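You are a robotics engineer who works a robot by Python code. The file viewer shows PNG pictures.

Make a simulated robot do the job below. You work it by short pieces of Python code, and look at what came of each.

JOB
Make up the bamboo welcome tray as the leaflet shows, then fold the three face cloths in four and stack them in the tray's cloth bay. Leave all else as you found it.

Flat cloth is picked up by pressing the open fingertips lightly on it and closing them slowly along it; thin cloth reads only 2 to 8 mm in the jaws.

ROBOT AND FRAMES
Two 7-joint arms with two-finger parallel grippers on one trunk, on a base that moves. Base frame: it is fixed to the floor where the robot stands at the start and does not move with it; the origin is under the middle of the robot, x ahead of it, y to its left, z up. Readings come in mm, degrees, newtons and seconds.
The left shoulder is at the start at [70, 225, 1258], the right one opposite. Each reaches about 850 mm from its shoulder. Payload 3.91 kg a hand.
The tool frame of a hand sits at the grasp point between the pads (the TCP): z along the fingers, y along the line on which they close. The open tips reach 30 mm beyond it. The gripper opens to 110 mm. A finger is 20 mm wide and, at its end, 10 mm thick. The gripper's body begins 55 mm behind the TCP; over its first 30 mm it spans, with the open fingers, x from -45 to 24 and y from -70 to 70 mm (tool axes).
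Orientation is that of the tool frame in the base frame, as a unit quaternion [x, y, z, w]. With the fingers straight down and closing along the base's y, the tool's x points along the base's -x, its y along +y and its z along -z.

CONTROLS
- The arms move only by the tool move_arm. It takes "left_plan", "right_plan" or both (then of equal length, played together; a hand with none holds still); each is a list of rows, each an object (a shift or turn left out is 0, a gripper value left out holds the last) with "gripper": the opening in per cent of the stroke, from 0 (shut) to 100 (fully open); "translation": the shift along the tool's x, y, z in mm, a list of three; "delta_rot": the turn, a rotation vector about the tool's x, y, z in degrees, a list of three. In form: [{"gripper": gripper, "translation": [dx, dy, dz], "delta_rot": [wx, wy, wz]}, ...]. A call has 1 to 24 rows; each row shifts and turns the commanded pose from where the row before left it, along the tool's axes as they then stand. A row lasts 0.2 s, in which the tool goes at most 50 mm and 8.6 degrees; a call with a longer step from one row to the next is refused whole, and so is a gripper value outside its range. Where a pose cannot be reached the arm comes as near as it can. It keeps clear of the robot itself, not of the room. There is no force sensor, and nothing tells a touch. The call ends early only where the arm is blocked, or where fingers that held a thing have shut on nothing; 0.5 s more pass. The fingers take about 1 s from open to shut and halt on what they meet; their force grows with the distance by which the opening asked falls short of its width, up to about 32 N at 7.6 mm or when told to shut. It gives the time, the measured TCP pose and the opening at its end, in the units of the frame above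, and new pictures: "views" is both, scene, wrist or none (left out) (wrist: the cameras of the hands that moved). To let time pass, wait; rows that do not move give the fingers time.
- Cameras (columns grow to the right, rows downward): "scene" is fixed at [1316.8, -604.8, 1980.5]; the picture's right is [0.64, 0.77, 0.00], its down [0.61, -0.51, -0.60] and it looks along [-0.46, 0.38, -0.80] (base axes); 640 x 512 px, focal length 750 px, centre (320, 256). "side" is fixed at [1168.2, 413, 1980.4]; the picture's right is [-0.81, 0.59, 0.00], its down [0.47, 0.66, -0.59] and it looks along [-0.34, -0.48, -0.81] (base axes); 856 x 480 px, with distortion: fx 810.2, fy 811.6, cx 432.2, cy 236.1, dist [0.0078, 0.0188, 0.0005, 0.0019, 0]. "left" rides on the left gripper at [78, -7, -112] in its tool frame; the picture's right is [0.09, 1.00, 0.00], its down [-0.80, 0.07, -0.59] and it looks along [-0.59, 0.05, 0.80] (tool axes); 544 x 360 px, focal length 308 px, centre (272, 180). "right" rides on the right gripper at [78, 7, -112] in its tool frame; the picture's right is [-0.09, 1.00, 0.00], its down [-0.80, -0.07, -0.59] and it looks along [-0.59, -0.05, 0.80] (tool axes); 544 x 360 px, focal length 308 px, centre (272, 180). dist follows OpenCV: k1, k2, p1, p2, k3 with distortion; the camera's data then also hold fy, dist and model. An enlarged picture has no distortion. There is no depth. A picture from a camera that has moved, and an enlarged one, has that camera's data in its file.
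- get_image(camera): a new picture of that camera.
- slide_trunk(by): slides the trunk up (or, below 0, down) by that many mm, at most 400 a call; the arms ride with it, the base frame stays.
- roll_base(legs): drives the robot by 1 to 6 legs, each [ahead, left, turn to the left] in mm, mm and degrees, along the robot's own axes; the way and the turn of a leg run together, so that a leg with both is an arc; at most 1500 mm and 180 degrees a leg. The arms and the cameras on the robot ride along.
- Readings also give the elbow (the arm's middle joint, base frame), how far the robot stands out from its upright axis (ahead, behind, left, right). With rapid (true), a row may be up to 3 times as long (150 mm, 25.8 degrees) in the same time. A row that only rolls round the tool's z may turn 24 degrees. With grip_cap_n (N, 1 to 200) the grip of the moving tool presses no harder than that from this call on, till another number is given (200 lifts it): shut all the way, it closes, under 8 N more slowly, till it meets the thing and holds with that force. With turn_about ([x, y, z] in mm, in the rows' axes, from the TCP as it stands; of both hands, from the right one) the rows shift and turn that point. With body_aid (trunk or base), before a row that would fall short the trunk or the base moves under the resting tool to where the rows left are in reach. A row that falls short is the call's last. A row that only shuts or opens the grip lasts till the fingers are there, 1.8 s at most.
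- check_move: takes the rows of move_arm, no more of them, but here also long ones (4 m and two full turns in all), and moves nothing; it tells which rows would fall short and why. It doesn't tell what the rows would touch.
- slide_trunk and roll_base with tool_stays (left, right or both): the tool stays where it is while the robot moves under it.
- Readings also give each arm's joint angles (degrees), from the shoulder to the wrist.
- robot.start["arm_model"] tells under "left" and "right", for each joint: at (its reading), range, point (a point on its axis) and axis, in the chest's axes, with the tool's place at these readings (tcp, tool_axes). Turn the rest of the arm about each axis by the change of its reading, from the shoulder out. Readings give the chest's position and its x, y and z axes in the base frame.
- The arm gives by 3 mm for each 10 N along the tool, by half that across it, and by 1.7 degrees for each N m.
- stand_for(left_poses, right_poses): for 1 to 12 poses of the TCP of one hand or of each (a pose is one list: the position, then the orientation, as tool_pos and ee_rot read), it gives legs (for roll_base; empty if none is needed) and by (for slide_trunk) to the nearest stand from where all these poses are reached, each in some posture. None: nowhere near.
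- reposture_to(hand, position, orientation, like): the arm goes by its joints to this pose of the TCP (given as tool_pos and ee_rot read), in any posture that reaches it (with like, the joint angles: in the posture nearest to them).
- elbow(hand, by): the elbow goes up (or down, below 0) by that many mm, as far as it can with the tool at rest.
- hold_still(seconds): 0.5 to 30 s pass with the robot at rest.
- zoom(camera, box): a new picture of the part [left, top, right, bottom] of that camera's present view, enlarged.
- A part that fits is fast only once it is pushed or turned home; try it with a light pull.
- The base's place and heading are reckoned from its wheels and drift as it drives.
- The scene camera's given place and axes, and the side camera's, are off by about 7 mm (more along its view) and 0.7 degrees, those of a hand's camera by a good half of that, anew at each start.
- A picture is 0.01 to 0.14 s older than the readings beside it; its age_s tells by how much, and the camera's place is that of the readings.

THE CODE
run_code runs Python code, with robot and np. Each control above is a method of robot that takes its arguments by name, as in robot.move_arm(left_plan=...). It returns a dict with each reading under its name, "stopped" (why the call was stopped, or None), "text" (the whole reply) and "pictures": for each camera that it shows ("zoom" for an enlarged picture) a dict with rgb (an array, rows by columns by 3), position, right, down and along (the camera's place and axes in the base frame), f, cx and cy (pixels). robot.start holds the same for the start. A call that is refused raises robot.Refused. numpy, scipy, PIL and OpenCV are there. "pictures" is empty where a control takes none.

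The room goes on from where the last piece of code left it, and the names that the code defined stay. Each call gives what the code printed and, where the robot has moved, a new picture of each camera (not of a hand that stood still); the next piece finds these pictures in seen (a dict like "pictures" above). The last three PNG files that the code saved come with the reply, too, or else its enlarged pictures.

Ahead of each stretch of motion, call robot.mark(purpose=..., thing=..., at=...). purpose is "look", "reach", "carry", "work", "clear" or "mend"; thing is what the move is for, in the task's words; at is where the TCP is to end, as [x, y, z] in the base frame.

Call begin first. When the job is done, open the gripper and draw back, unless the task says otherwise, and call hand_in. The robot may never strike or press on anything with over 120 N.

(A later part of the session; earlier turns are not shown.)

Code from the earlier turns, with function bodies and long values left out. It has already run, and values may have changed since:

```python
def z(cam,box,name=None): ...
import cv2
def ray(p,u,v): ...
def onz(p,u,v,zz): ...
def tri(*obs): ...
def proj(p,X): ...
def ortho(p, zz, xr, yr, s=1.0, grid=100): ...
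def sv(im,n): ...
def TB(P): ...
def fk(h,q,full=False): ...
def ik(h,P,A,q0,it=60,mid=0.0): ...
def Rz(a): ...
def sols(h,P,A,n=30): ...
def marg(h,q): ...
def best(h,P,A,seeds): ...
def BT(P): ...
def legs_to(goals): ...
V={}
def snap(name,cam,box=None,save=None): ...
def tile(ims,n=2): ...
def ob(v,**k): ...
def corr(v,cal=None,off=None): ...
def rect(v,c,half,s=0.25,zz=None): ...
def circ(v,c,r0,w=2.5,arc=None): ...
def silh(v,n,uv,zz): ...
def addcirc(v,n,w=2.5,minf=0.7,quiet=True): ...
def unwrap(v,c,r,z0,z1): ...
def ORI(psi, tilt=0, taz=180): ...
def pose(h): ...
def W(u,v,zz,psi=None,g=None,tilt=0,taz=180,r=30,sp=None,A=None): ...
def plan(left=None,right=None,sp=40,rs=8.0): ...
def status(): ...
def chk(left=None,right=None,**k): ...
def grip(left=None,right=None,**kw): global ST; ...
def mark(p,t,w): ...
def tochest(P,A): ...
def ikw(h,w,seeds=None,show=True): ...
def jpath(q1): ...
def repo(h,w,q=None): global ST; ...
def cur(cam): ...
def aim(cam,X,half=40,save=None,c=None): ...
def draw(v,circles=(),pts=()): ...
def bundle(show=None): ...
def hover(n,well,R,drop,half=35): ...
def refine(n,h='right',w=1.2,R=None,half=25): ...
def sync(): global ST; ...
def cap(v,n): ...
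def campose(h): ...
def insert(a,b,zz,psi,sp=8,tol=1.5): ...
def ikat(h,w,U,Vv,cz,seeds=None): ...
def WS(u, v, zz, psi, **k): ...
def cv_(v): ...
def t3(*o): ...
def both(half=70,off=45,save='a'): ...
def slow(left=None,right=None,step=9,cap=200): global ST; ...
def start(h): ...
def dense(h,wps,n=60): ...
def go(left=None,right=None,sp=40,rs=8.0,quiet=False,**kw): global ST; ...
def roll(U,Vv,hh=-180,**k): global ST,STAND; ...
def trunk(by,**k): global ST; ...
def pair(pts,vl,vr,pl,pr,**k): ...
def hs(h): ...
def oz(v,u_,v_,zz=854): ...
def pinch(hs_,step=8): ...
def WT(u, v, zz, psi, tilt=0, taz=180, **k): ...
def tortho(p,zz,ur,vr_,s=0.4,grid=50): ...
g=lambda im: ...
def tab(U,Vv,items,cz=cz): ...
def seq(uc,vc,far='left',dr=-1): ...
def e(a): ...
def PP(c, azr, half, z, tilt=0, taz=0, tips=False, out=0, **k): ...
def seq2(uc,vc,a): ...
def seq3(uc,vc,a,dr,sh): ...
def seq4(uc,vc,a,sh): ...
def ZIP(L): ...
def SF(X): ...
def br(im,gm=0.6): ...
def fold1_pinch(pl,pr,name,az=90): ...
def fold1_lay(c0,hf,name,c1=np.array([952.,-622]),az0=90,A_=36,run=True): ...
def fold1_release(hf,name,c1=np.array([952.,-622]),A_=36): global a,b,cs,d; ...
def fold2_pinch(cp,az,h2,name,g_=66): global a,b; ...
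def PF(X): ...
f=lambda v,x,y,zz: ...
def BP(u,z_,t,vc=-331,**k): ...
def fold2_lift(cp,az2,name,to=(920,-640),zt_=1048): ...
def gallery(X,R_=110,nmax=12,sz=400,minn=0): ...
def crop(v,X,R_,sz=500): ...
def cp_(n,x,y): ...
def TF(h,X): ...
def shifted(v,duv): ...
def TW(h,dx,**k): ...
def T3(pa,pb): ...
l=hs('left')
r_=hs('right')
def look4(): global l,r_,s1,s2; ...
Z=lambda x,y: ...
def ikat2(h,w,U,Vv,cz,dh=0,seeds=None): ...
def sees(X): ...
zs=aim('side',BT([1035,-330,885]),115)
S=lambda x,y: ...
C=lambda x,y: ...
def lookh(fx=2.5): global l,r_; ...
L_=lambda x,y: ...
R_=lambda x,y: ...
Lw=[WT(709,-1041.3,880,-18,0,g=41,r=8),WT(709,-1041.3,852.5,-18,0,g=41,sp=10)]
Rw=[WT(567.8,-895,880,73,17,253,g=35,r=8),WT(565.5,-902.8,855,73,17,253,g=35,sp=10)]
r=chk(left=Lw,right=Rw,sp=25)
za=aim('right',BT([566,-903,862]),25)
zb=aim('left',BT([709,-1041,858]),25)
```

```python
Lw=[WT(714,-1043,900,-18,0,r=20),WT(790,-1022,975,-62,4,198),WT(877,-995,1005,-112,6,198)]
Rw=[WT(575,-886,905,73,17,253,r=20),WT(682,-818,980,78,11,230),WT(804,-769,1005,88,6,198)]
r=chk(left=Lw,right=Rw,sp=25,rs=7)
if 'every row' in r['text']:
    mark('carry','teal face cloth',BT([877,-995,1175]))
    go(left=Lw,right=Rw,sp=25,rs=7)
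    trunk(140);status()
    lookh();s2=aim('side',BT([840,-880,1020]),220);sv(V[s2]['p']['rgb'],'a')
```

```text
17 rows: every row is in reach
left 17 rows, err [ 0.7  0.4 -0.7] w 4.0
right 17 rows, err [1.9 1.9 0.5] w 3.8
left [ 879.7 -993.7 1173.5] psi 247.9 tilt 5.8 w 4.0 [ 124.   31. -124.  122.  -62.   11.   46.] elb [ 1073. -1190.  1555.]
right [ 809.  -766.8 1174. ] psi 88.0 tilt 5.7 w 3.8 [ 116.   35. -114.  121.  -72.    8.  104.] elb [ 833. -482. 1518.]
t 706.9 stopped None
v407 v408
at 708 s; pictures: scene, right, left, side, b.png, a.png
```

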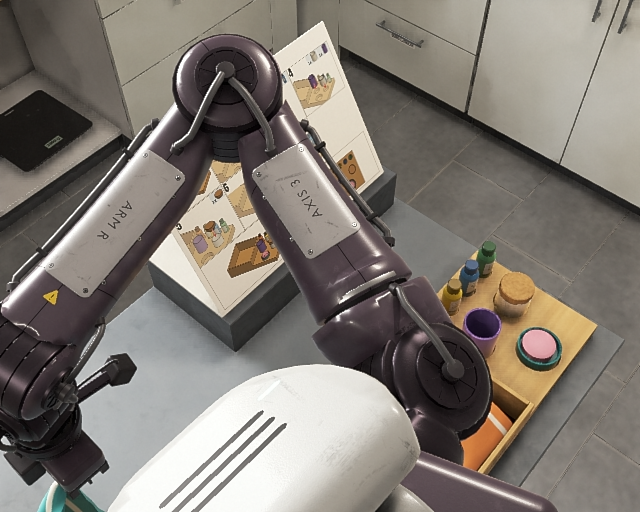

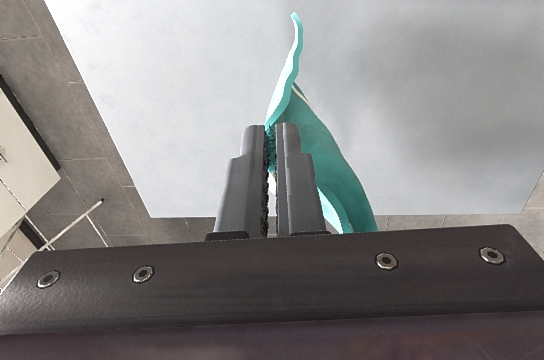

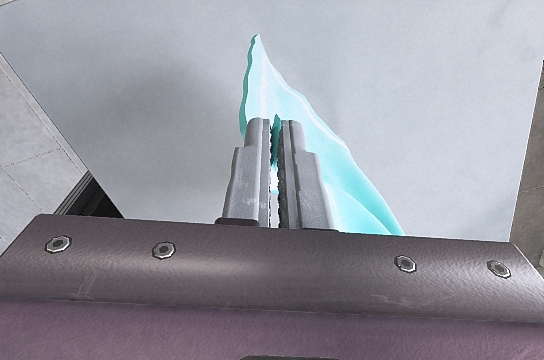

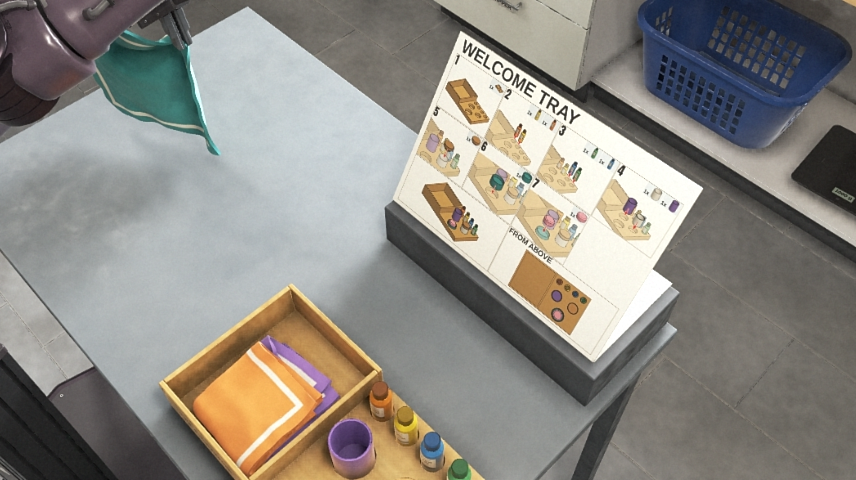

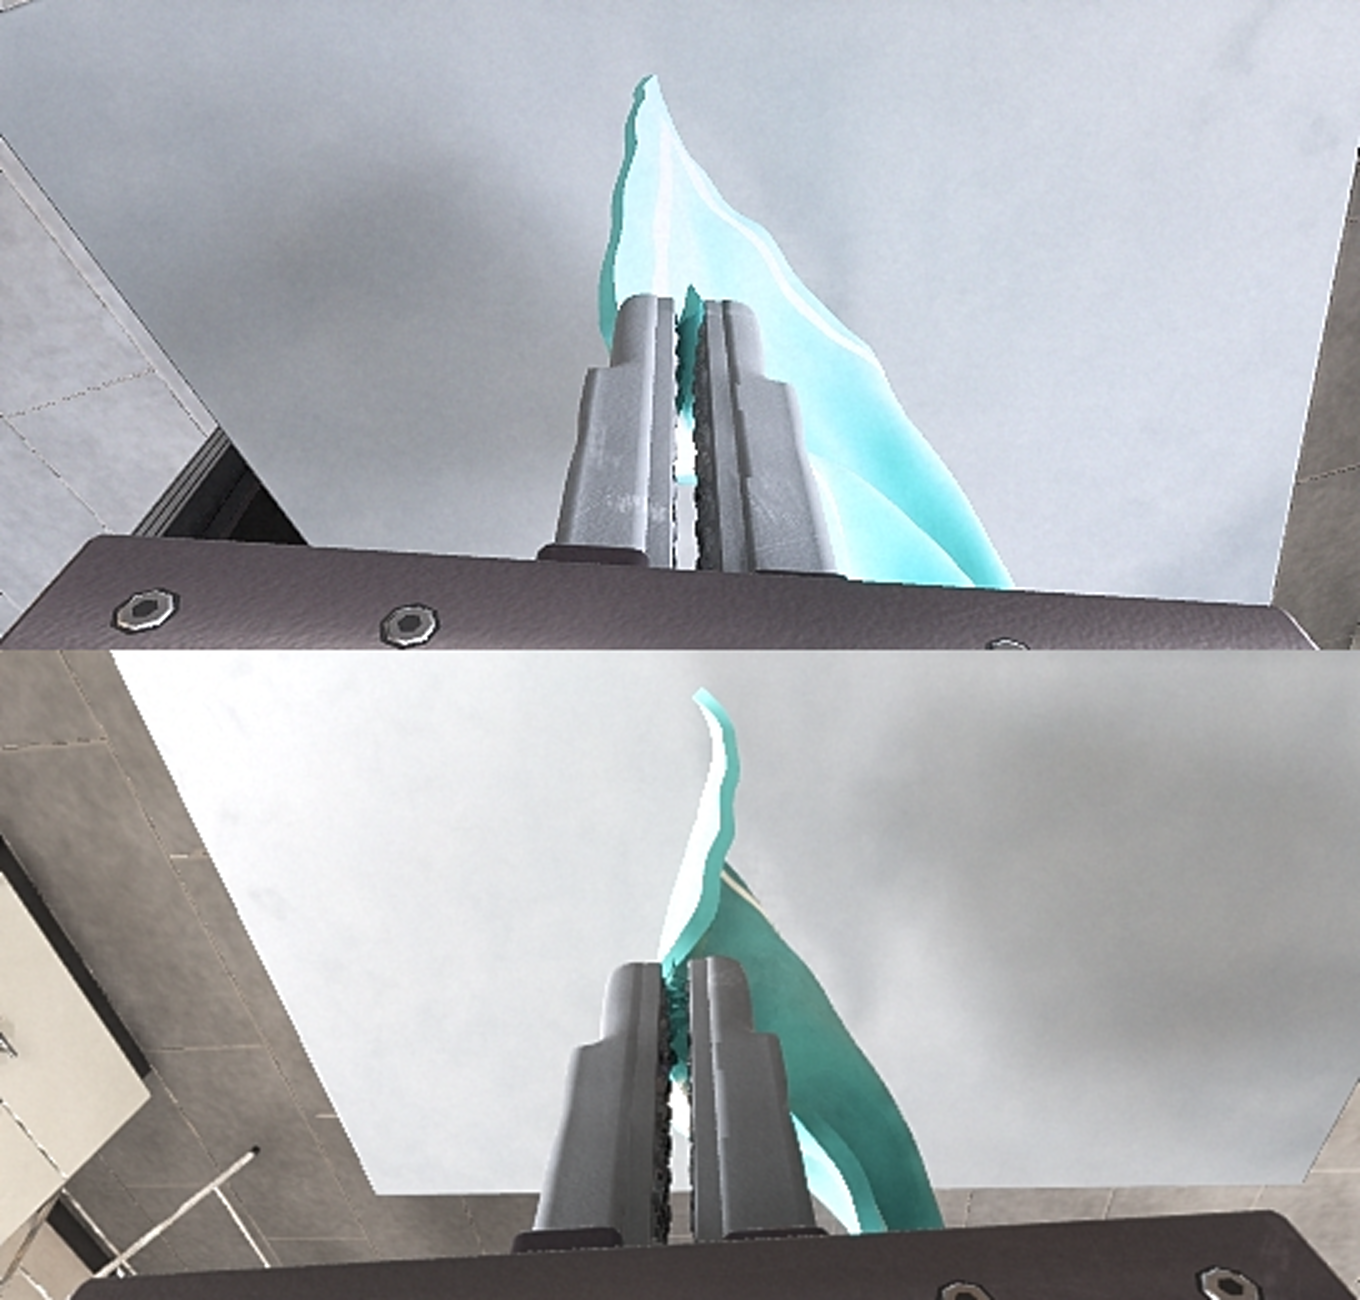

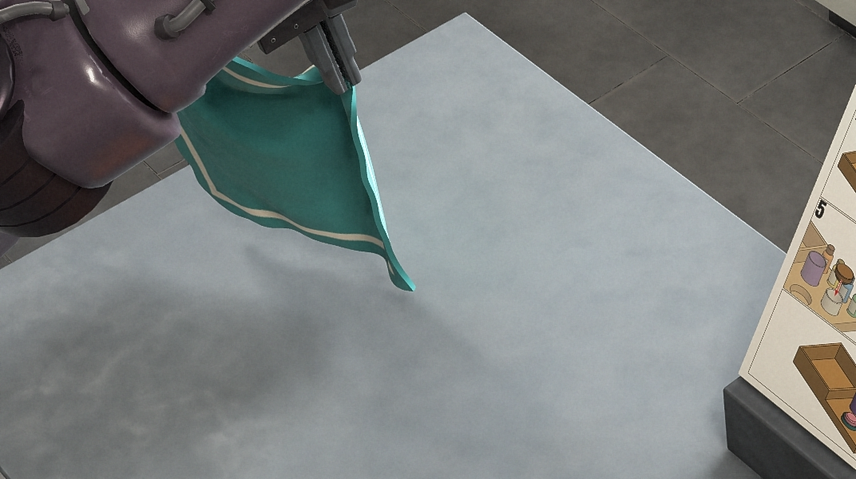

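```python
mark('carry','teal face cloth',BT([770,-748,890]))
roll(1308,-648)
status()
vl,vr=-752,-510
path=[(1000,1140,10),(1050,1126,12),(1010,1098,9),(935,1058,5),(850,975,2),(795,882,0),(762,861,0)]
Lw=[WT(u_,vl,z_,-132,t_,180,r=15) for u_,z_,t_ in path]
Rw=[WT(u_,vr,z_,p_,t_,180,r=15) for (u_,z_,t_),p_ in zip(path,[75,80,85,88,90,92,92])]
Lw[-1]['sp']=Rw[-1]['sp']=14
r=chk(left=Lw,right=Rw,sp=24)
```

```text
base [1309.6 -644.2] -171.2 None
left [ 894.3 -764.  1174.8] psi 230.1 tilt 5.9 w 4.0 [ 124.   31. -124.  122.  -62.   11.   46.] elb [ 1018. -1013.  1555.]
right [ 896.3 -525.4 1174.9] psi 70.2 tilt 6.2 w 3.8 [ 116.   35. -114.  121.  -72.    7.  104.] elb [1006. -262. 1518.]
t 709.9 stopped None
26 rows: left hand would fall short: row 4 (row 4: joint 4, 5 at its end (1 is at the shoulder); short by 38.0 mm and 1.0 degrees; another posture of the arm reaches the last pose; with body_aid the robot looks for a place from which the rows are in reach)
right hand would fall short: row 3, 4 (row 3: joint 4, 5 at its end (1 is at the shoulder); short by 10.0 mm and 1.0 degrees; another posture of the arm reaches the last pose; with body_aid the robot looks for a place from which the rows are in reach)
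at 710 s; pictures: scene, right, left, side
```

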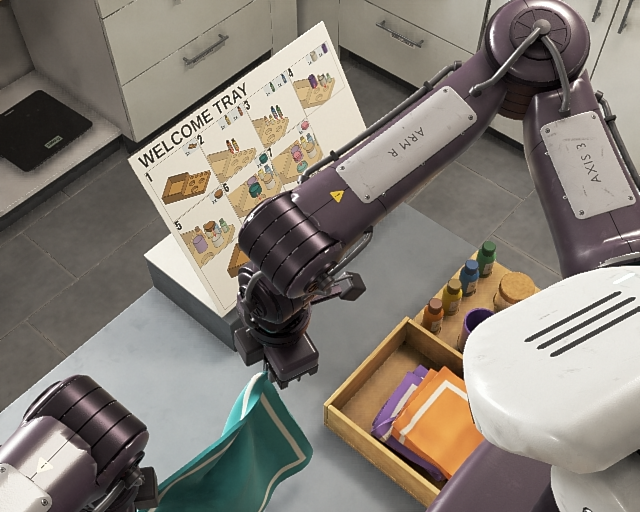

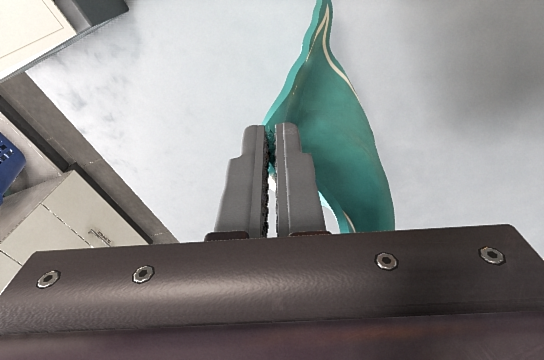

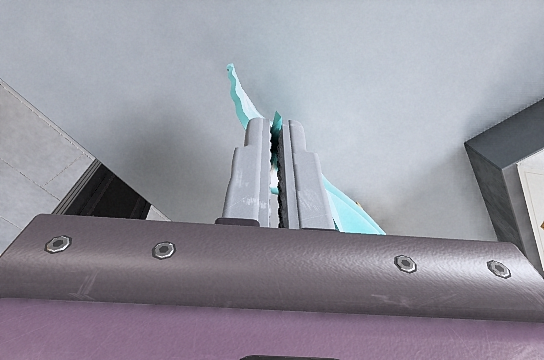

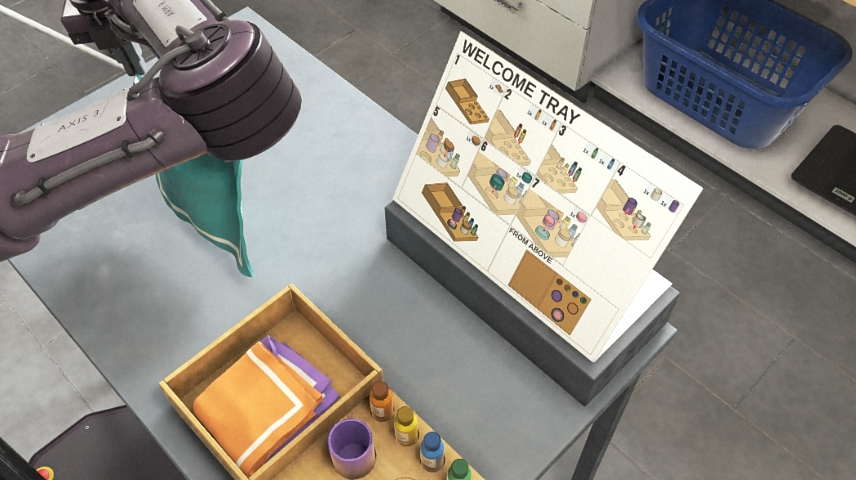

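```python
vl,vr=-760,-518
path=[(975,1138,8),(1005,1121,8),(968,1094,7),(897,1054,5),(815,972,3),(765,882,3),(735,861,3)]
Lw=[WT(u_,vl,z_,-132,t_,180,r=15) for u_,z_,t_ in path]
Rw=[WT(u_,vr,z_,p_,t_,180,r=15) for (u_,z_,t_),p_ in zip(path,[75,80,85,88,90,92,92])]
Lw[-1]['sp']=Rw[-1]['sp']=14
r=chk(left=Lw,right=Rw,sp=26)
if 'every row' in r['text']:
    mark('work','teal face cloth',Lw[-1])
    go(left=Lw,right=Rw,sp=26)
    l=hs('left');r_=hs('right');s2=aim('side',BT([860,-640,860]),230)
    sv(V[s2]['p']['rgb'],'a');print(l,r_,s2);status()
```

```text
22 rows: every row is in reach
left 22 rows, err [-2.1 -0.1 -0.4] w 4.0
right 22 rows, err [-1.1 -1.9  0.2] w 3.7
v410 v411 v412
left [ 734.5 -760.1  890.6] psi 227.8 tilt 3.0 w 4.0 [  75.    5. -127.   46.  -49.   11.    8.] elb [ 955. -882. 1325.]
right [ 735.5 -519.9  891.2] psi 91.9 tilt 3.0 w 3.7 [  75.    8. -125.   47.  -50.    9.   47.] elb [ 954. -397. 1326.]
t 717.0 stopped None
at 717 s; pictures: scene, right, left, side, a.png
```

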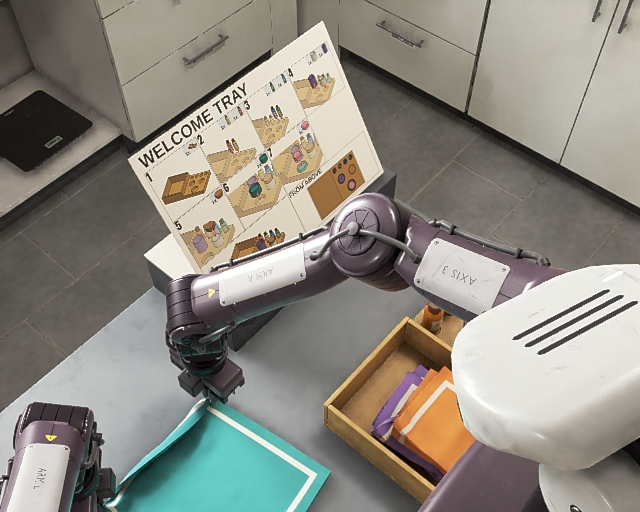

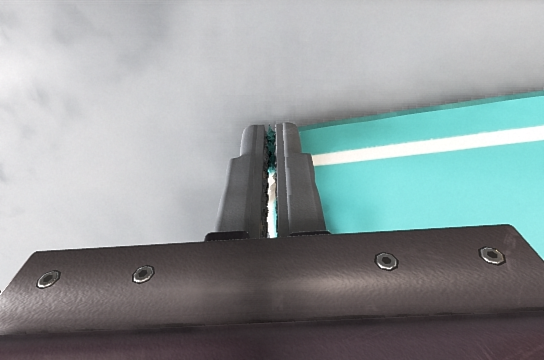

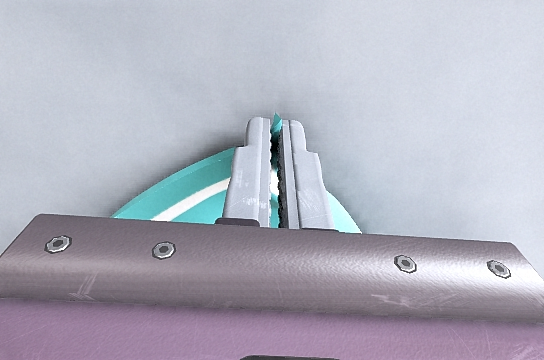

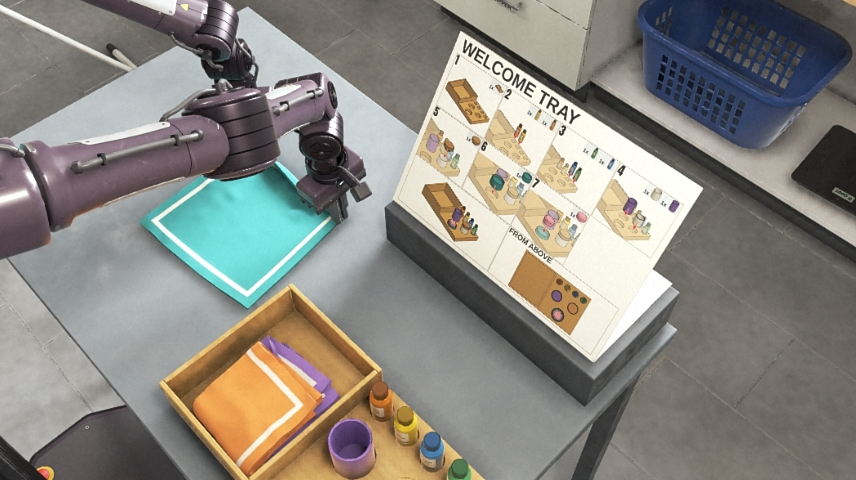

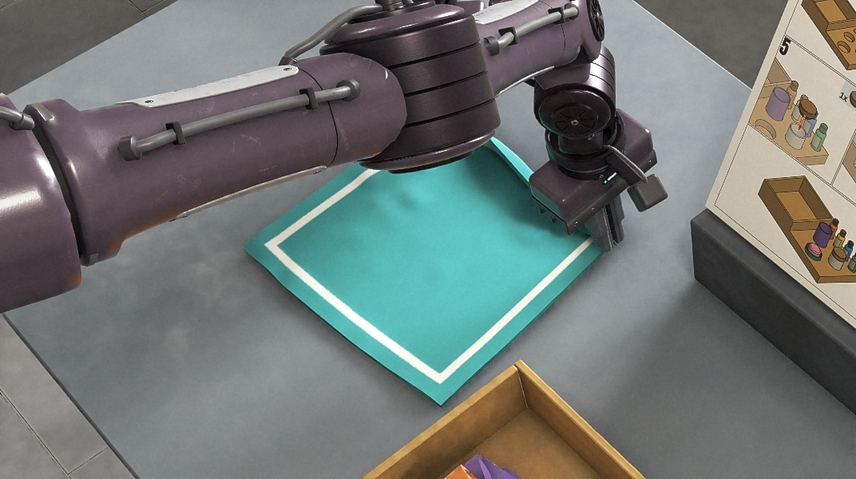

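```python
Lw=[WT(735,-760,862,-132,3,g=44,sp=1.5,r=2),WT(729,-767,884,-132,3,g=46,sp=10,r=8),WT(760,-770,935,-118,2,g=58,r=20),W(858,-757,985,-90,g=72)]
Rw=[WT(735,-518,862,92,3,g=36,sp=1.5,r=2),WT(722,-512,886,96,3,g=38,sp=10,r=8),WT(765,-508,945,102,2,g=40,r=20),W(858,-480,1020,115,g=40)]
r=chk(left=Lw,right=Rw,sp=35)
if 'every row' in r['text']:
    mark('clear','teal face cloth',Lw[-1])
    go(left=Lw,right=Rw,sp=35)
    l=hs('left');r_=hs('right');s2=aim('side',BT([860,-640,860]),230);s1=aim('scene',BT([860,-640,860]),230)
    sv(tile([tortho(cv_(n),854,(660,1080),(-850,-430),s=0.7) for n in (l,r_,s2,s1)]),'a');print(l,r_,s2,s1)
```

```text
11 rows: every row is in reach
left 11 rows, err [ 0.  -0.2 -0.2] w 73.0
right 11 rows, err [-0.5  0.3 -0.3] w 40.6
v413 v414 v415 v416
at 720 s; pictures: scene, right, left, side, a.png
```

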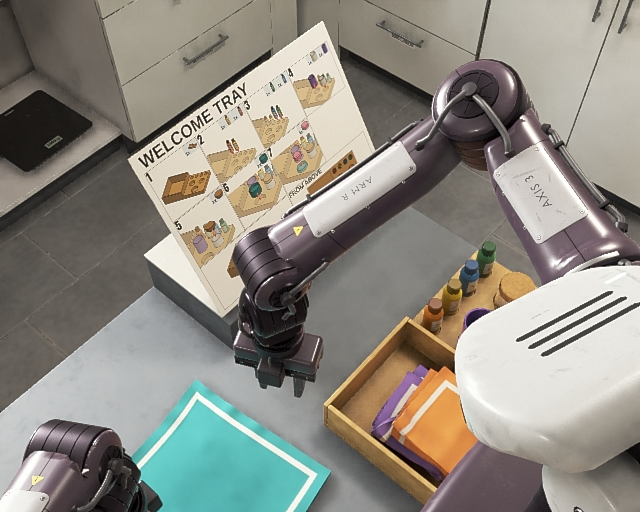

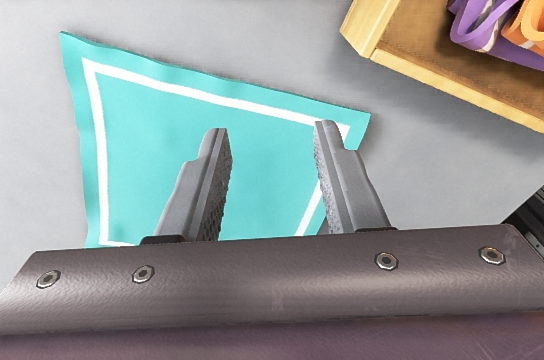

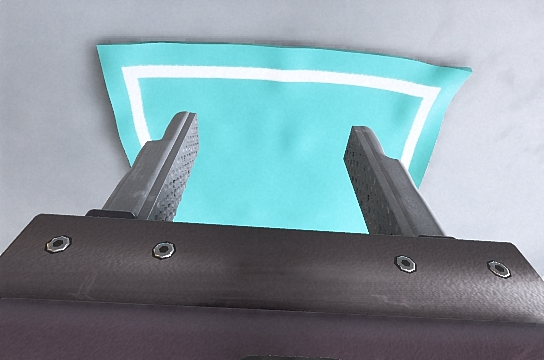

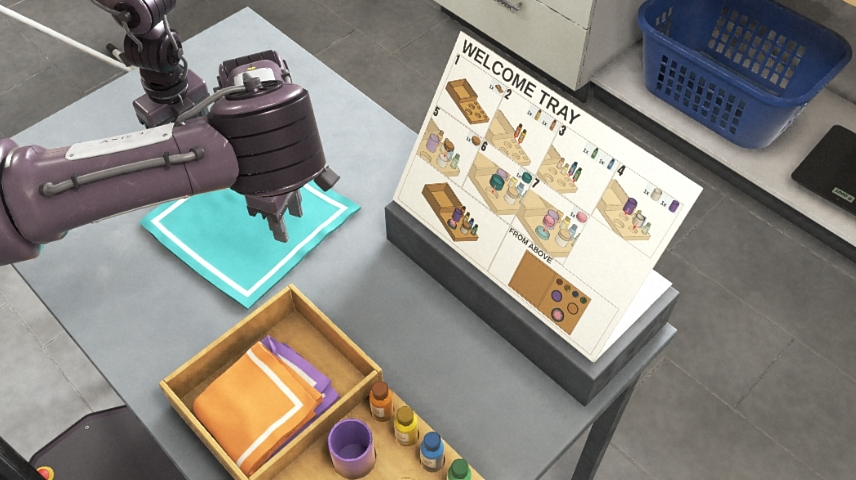

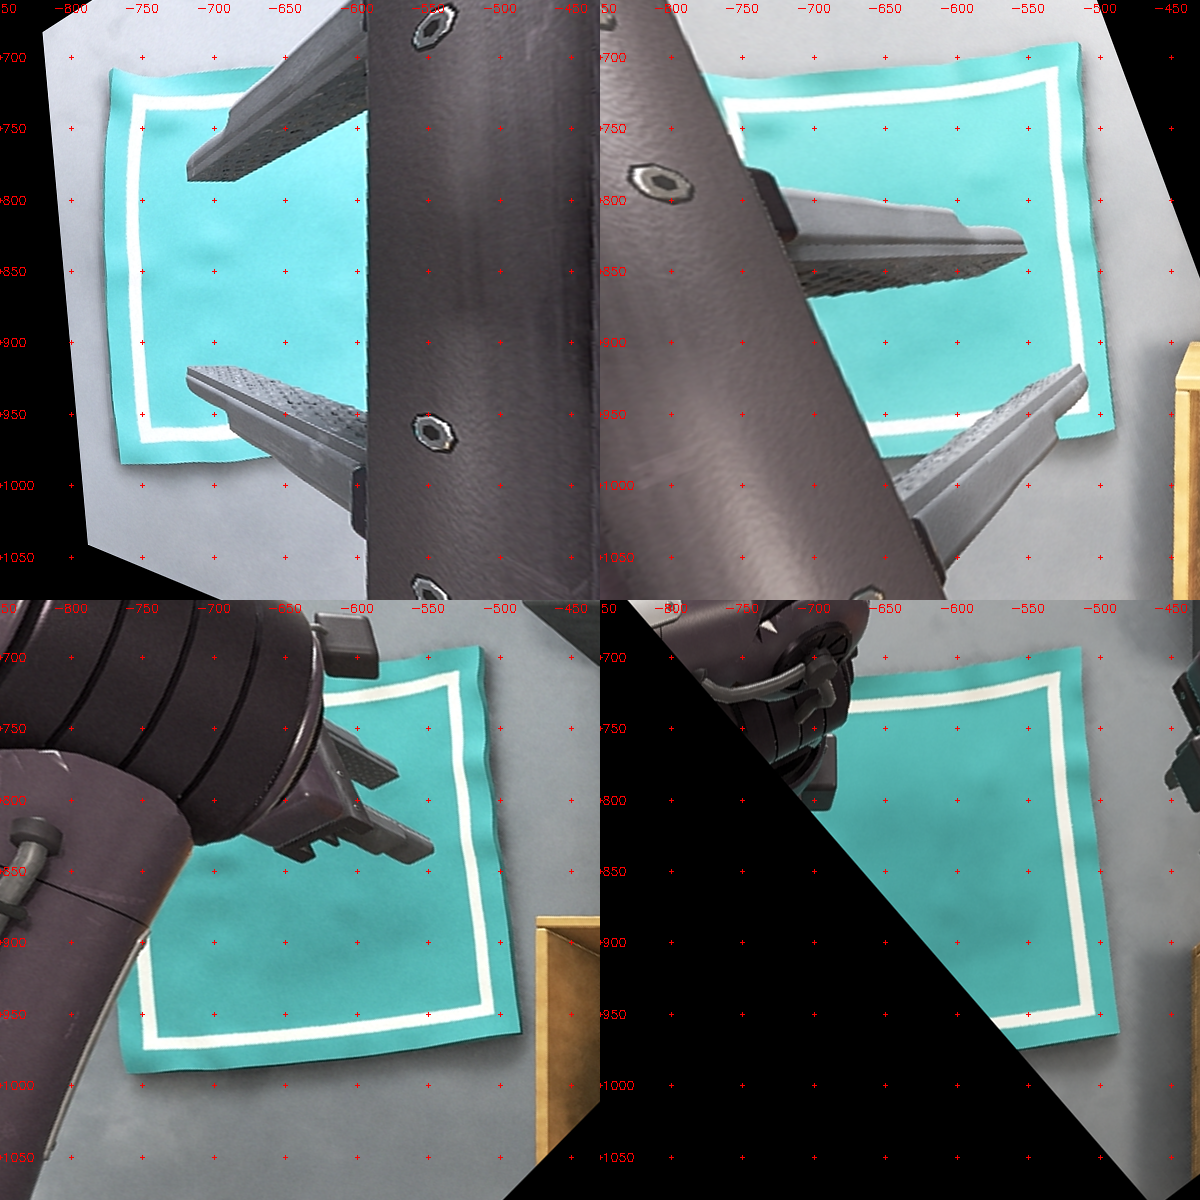

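```python
z0=aim('right',BT([985,-385,890]),30);sv(cv2.resize(V[z0]['p']['rgb'],None,fx=2,fy=2,interpolation=cv2.INTER_CUBIC),'a')
Rw=[WT(915,-385,1000,150,0),WT(985,-326,965,180,0,g=36)]
r=chk(right=Rw,sp=35)
if 'every row' in r['text']:
    mark('mend','purple face cloth',BT([1020,-326,922]))
    go(right=Rw,sp=35)
    r_=hs('right');z4=aim('right',BT([988,-328,888]),62);sv(cv2.resize(V[z4]['p']['rgb'],None,fx=3,fy=3,interpolation=cv2.INTER_CUBIC),'b');print(r_,z0,z4);status()
```

```text
10 rows: every row is in reach
right 10 rows, err [-0.9 -0.2  0.1] w 37.6
v418 v417 v419
left [ 857.9 -756.5  984.8] psi 270.1 tilt 0.2 w 73.0 [  81.   28. -109.   92.  -67.   -9.   63.] elb [ 974. -996. 1364.]
right [ 984.1 -326.2  995.1] psi 180.2 tilt 0.3 w 37.6 [  90.   75. -125.  120.  -59.  -16.  -50.] elb [1147. -134. 1403.]
t 723.2 stopped None
at 723 s; pictures: scene, right, side, a.png, b.png
```

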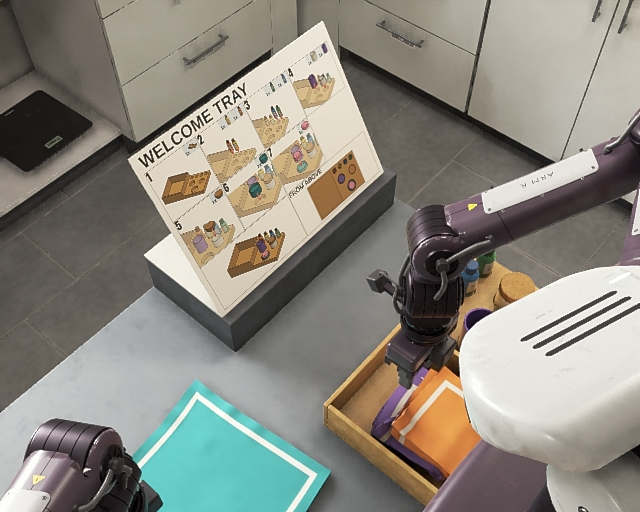

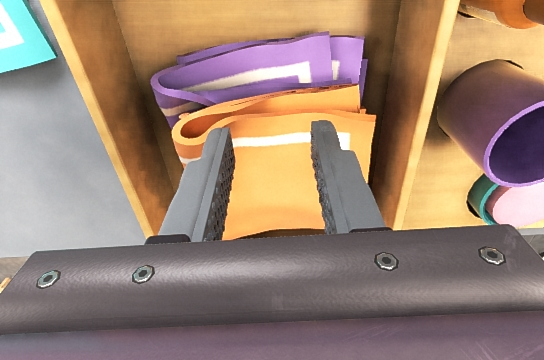

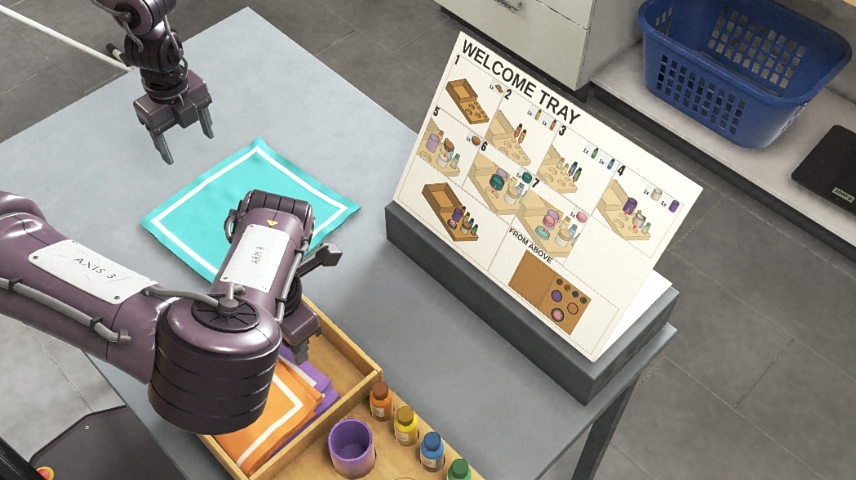

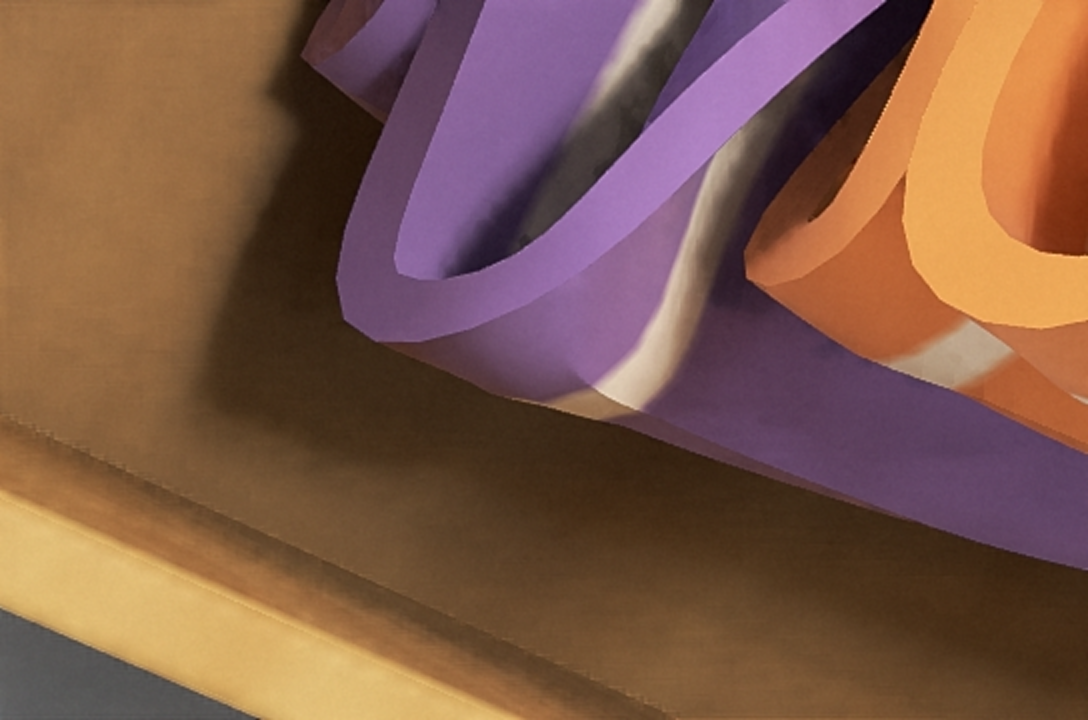

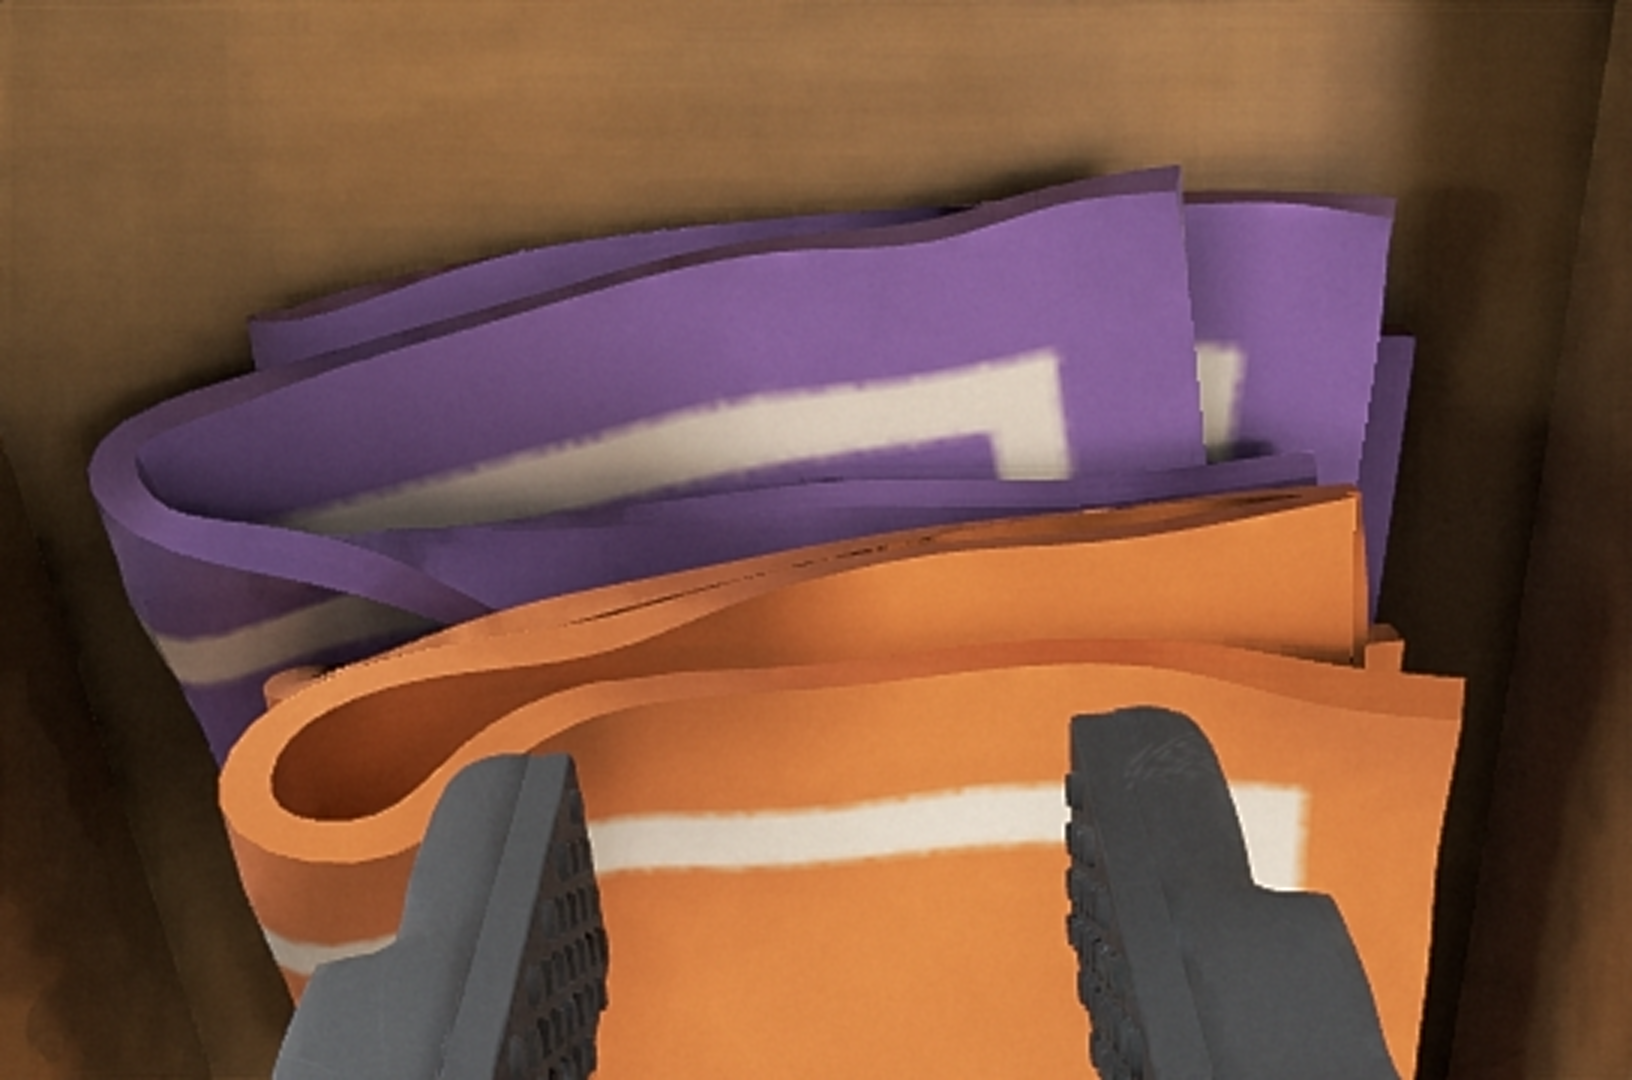

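```python
def zbox(v,x0,y0,x1,y1,s=3):
    p=cv_(v);pts=[onz(p,x/s,y/s,880) for x,y in ((x0,y0),(x1,y1))];c=(pts[0]+pts[1])/2
    return c
outs=[]
for x,y in ((1250,480),(850,510),(480,560)):
    X=onz(cv_(z4),x/3,y/3,880);n=aim('right',X,14);outs.append(n);print(n,TB(X))
ims=[cv2.resize(br(V[n]['p']['rgb'],0.75),None,fx=1.5,fy=1.5,interpolation=cv2.INTER_CUBIC) for n in outs]
sv(tile(ims[::-1]),'a')
for p in [(1315,453),(1315,470),(1000,478),(800,482),(600,512),(400,532),(1180,167),(1395,199),(1413,337),(1358,488),(1465,678),(1400,630)]: print(p,oz(z4,p[0]/3,p[1]/3,872),oz(z4,p[0]/3,p[1]/3,880))
print(t3((z4,1180/3,190/3),S(1382,124)),t3((z4,1358/3,497/3),S(1324,221)))
```

```text
v420 [ 987.3 -277.5  880. ]
v421 [ 987.1 -324.4  880. ]
v422 [ 989.7 -369.1  880. ]
(1315, 453) [ 987.4 -268.3  872. ] [ 984.7 -270.1  880. ]
(1315, 470) [ 989.5 -268.1  872. ] [ 986.7 -270.   880. ]
(1000, 478) [ 987.5 -306.1  872. ] [ 984.7 -306.6  880. ]
(800, 482) [ 986.  -330.3  872. ] [ 983.4 -330.   880. ]
(600, 512) [ 987.8 -355.1  872. ] [ 985.1 -353.9  880. ]
(400, 532) [ 988.4 -380.1  872. ] [ 985.6 -378.   880. ]
(1180, 167) [ 954.5 -285.4  872. ] [ 952.9 -286.6  880. ]
(1395, 199) [ 959.6 -261.5  872. ] [ 957.9 -263.5  880. ]
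(1413, 337) [ 974.7 -257.9  872. ] [ 972.5 -260.1  880. ]
(1358, 488) [ 992.1 -262.8  872. ] [ 989.2 -264.8  880. ]
(1465, 678) [1018.2 -246.9  872. ] [1014.4 -249.5  880. ]
(1400, 630) [1010.9 -255.9  872. ] [1007.4 -258.2  880. ]
(array([ 954.9, -285.2,  876.1]), np.float64(1.3)) (array([ 984.4, -267.7,  894.1]), np.float64(0.9))
at 723 s; pictures: a.png
```

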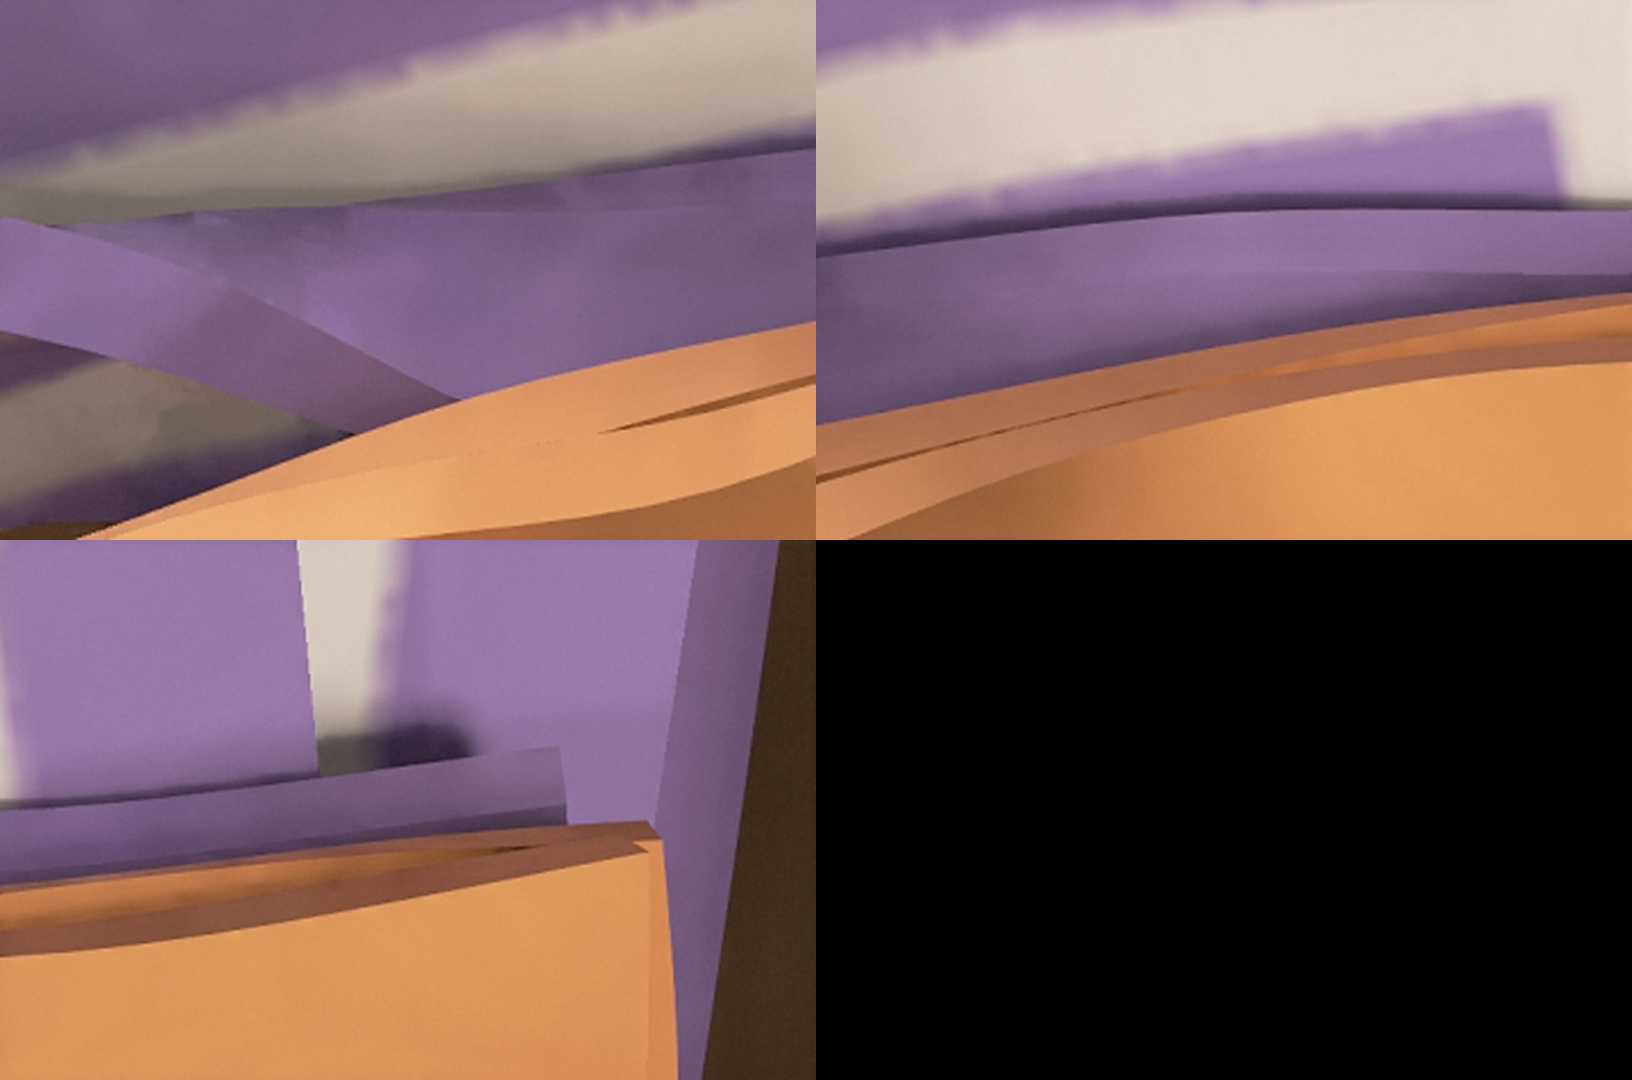

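```python
def curve3(va,pa,vb,pb,off=(0,0,0)):
    pb=np.array(pb,float);t=np.linspace(0,len(pb)-1,400);cb=np.stack([np.interp(t,np.arange(len(pb)),pb[:,i]) for i in (0,1)],1);out=[]
    for p in pa:
        zs_=np.arange(860,925,0.25);X=np.array([onz(cv_(va),*p,z_) for z_ in zs_]);q=proj(cv_(vb),X+BT(off))
        dd=np.linalg.norm(q[:,None]-cb[None],axis=2).min(1);i=dd.argmin();out.append((TB(X[i]).round(1),round(dd[i],1)))
    return out
S3=lambda L:[(x/3,y/3) for x,y in L];S2=lambda L:[(x/2,y/2) for x,y in L]
print('purple L1 edge (underside rim)')
for o in curve3(z4,S3([(150,490),(200,513),(290,530),(380,552),(440,578),(490,606)]),z0,S2([(395,262),(420,279),(480,274),(560,230),(640,137),(720,62),(795,0)])): print(o)
print('purple L1 edge (top rim)')
for o in curve3(z4,S3([(130,530),(200,560),(290,583),(380,603),(440,622)]),z0,S2([(345,320),(390,343),(470,330),(580,275),(700,165),(800,70),(880,0)])): print(o)
print('orange L2 edge top rim vs side')
for o in curve3(z4,S3([(700,622),(800,585),(950,553),(1100,538),(1250,517),(1350,500)]),zs,[(x/1.6,y/1.6) for x,y in [(690,190),(750,228),(800,268),(860,322),(905,362),(948,397)]],off=(0,0,0)): print(o)
print('purple L2 edge')
for o in curve3(z4,S3([(300,385),(500,322),(700,265),(900,245),(1100,197)]),zs,[(x/1.6,y/1.6) for x,y in [(697,113),(755,150),(850,208),(900,250),(993,323)]]): print(o)
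sv(tile([br(tortho(cv_(n),884,(945,1025),(-420,-250),s=0.12,grid=10),0.75) for n in (z4,zs)],1),'a')
```

```text
purple L1 edge (underside rim)
(array([ 977.1, -404.7,  883.8]), np.float64(0.2))
(array([ 984.7, -404.7,  870.2]), np.float64(0.2))
(array([ 980. , -386.8,  892.8]), np.float64(0.3))
(array([ 984.2, -378. ,  890.2]), np.float64(4.1))
(array([ 993.4, -375.6,  875. ]), np.float64(8.0))
(array([1003.4, -373.5,  860. ]), np.float64(7.4))
purple L1 edge (top rim)
(array([ 978.9, -405.1,  891.8]), np.float64(0.4))
(array([ 992.1, -408. ,  865.8]), np.float64(0.1))
(array([ 986.9, -389.1,  890.5]), np.float64(0.5))
(array([ 990.3, -379.4,  890. ]), np.float64(0.2))
(array([ 995.8, -374.7,  883.2]), np.float64(2.4))
orange L2 edge top rim vs side
(array([ 991.4, -341.5,  900. ]), np.float64(0.1))
(array([ 989.3, -330.2,  896.8]), np.float64(0.3))
(array([ 987.7, -313.3,  894.8]), np.float64(0.3))
(array([ 987. , -296.7,  895.5]), np.float64(0.1))
(array([ 985.8, -280.3,  895.8]), np.float64(0.2))
(array([ 984.8, -269.5,  895.8]), np.float64(0.1))
purple L2 edge
(array([ 969.2, -387.1,  875. ]), np.float64(0.2))
(array([ 963.9, -362.6,  875.5]), np.float64(0.3))
(array([ 959.8, -339.2,  875. ]), np.float64(0.2))
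(array([ 958.7, -316.8,  878.5]), np.float64(0.2))
(array([ 955.8, -294.8,  877. ]), np.float64(0.1))
at 723 s; pictures: a.png
```

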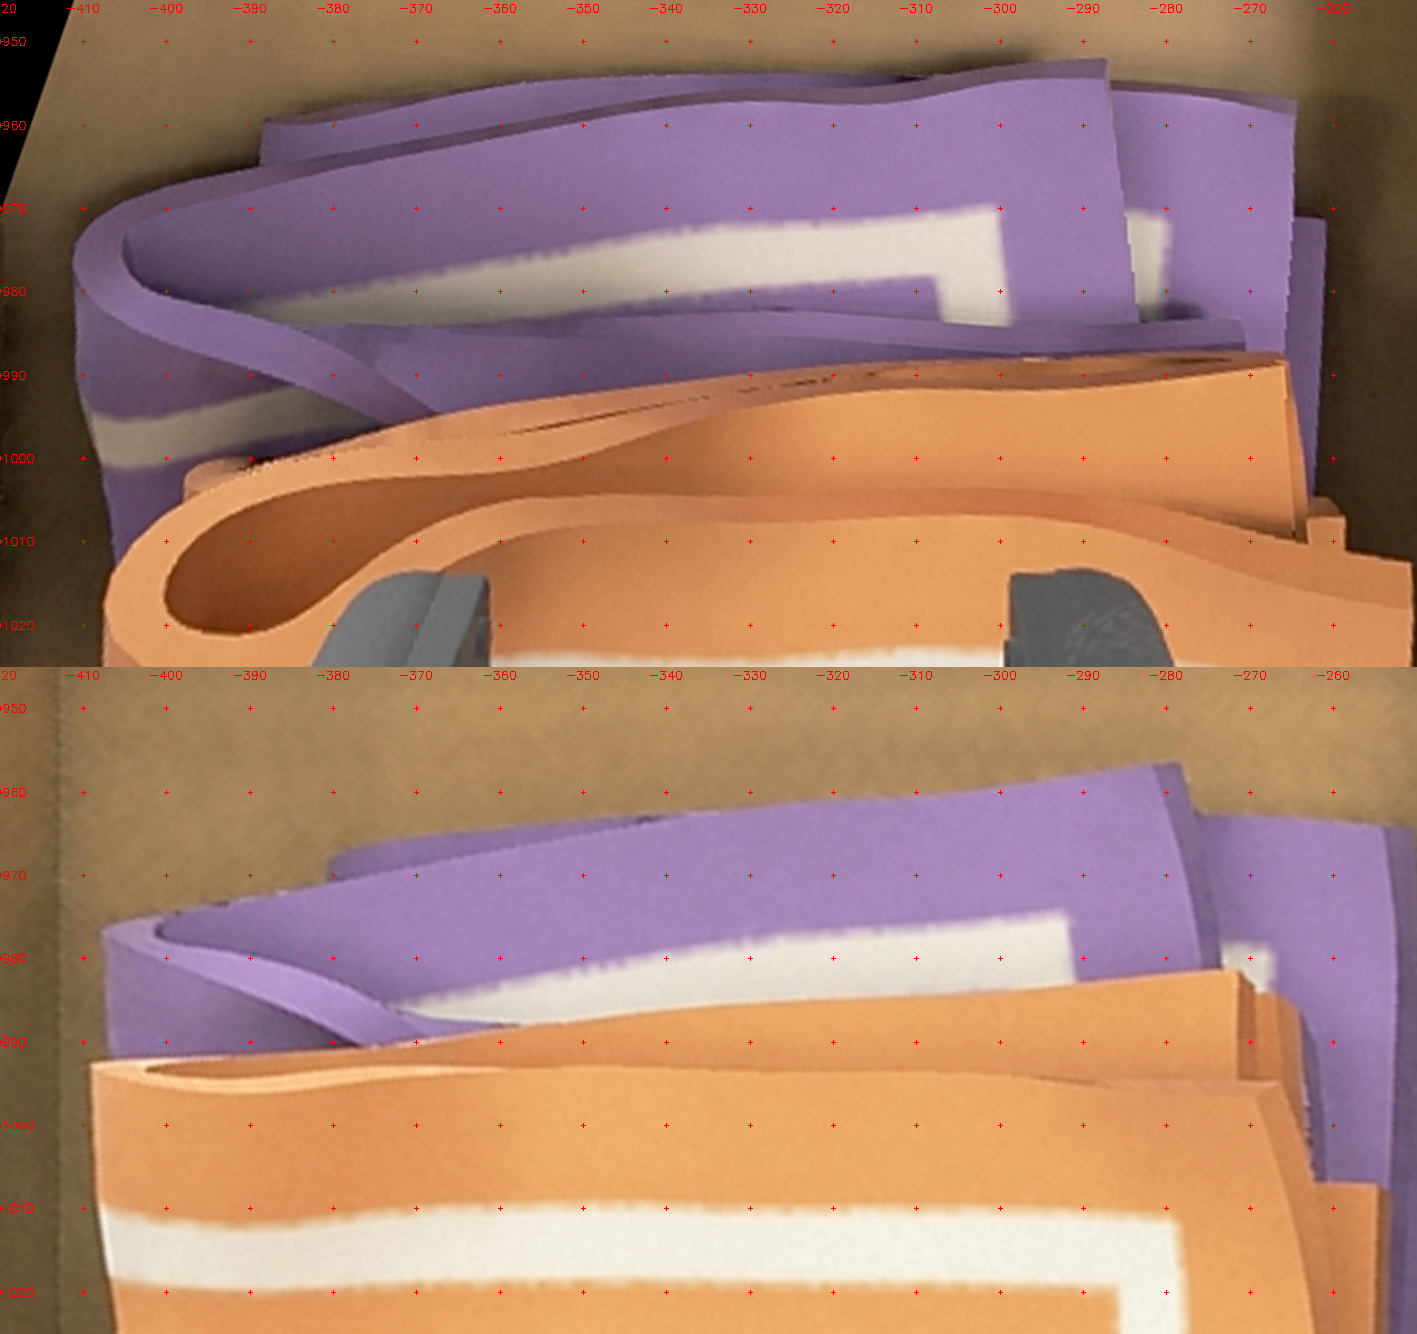

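```python
def dab(uf,v_,zlow=881,sweep=10):
    uc=uf-10
    return [WT(uc,v_,903,180,3,0,g=0,r=3,sp=25),WT(uc,v_,892,180,3,0,g=0,r=2,sp=8),WT(uc-sweep*0.5,v_,884.5,180,3,0,g=0,r=2,sp=6),WT(uc-sweep,v_,zlow,180,3,0,g=0,r=0,sp=5)]
Rw=[WT(980,-380,935,180,3,0,g=0,r=10)]+dab(991,-385)
r=chk(right=Rw,sp=25)
def lookb():
    global r_,z4
    r_=hs('right');z4=aim('right',BT([988,-335,886]),58);sv(cv2.resize(br(V[z4]['p']['rgb'],0.8),None,fx=3,fy=3,interpolation=cv2.INTER_CUBIC),'b');print(r_,z4)
if 'every row' in r['text']:
    mark('mend','purple face cloth',Rw[-1])
    go(right=Rw,sp=25);lookb()
```

```text
9 rows: every row is in reach
right 9 rows, err [ 0.4 -0.4 -0.3] w 0.0
v423 v424
at 725 s; pictures: scene, right, side, b.png
```

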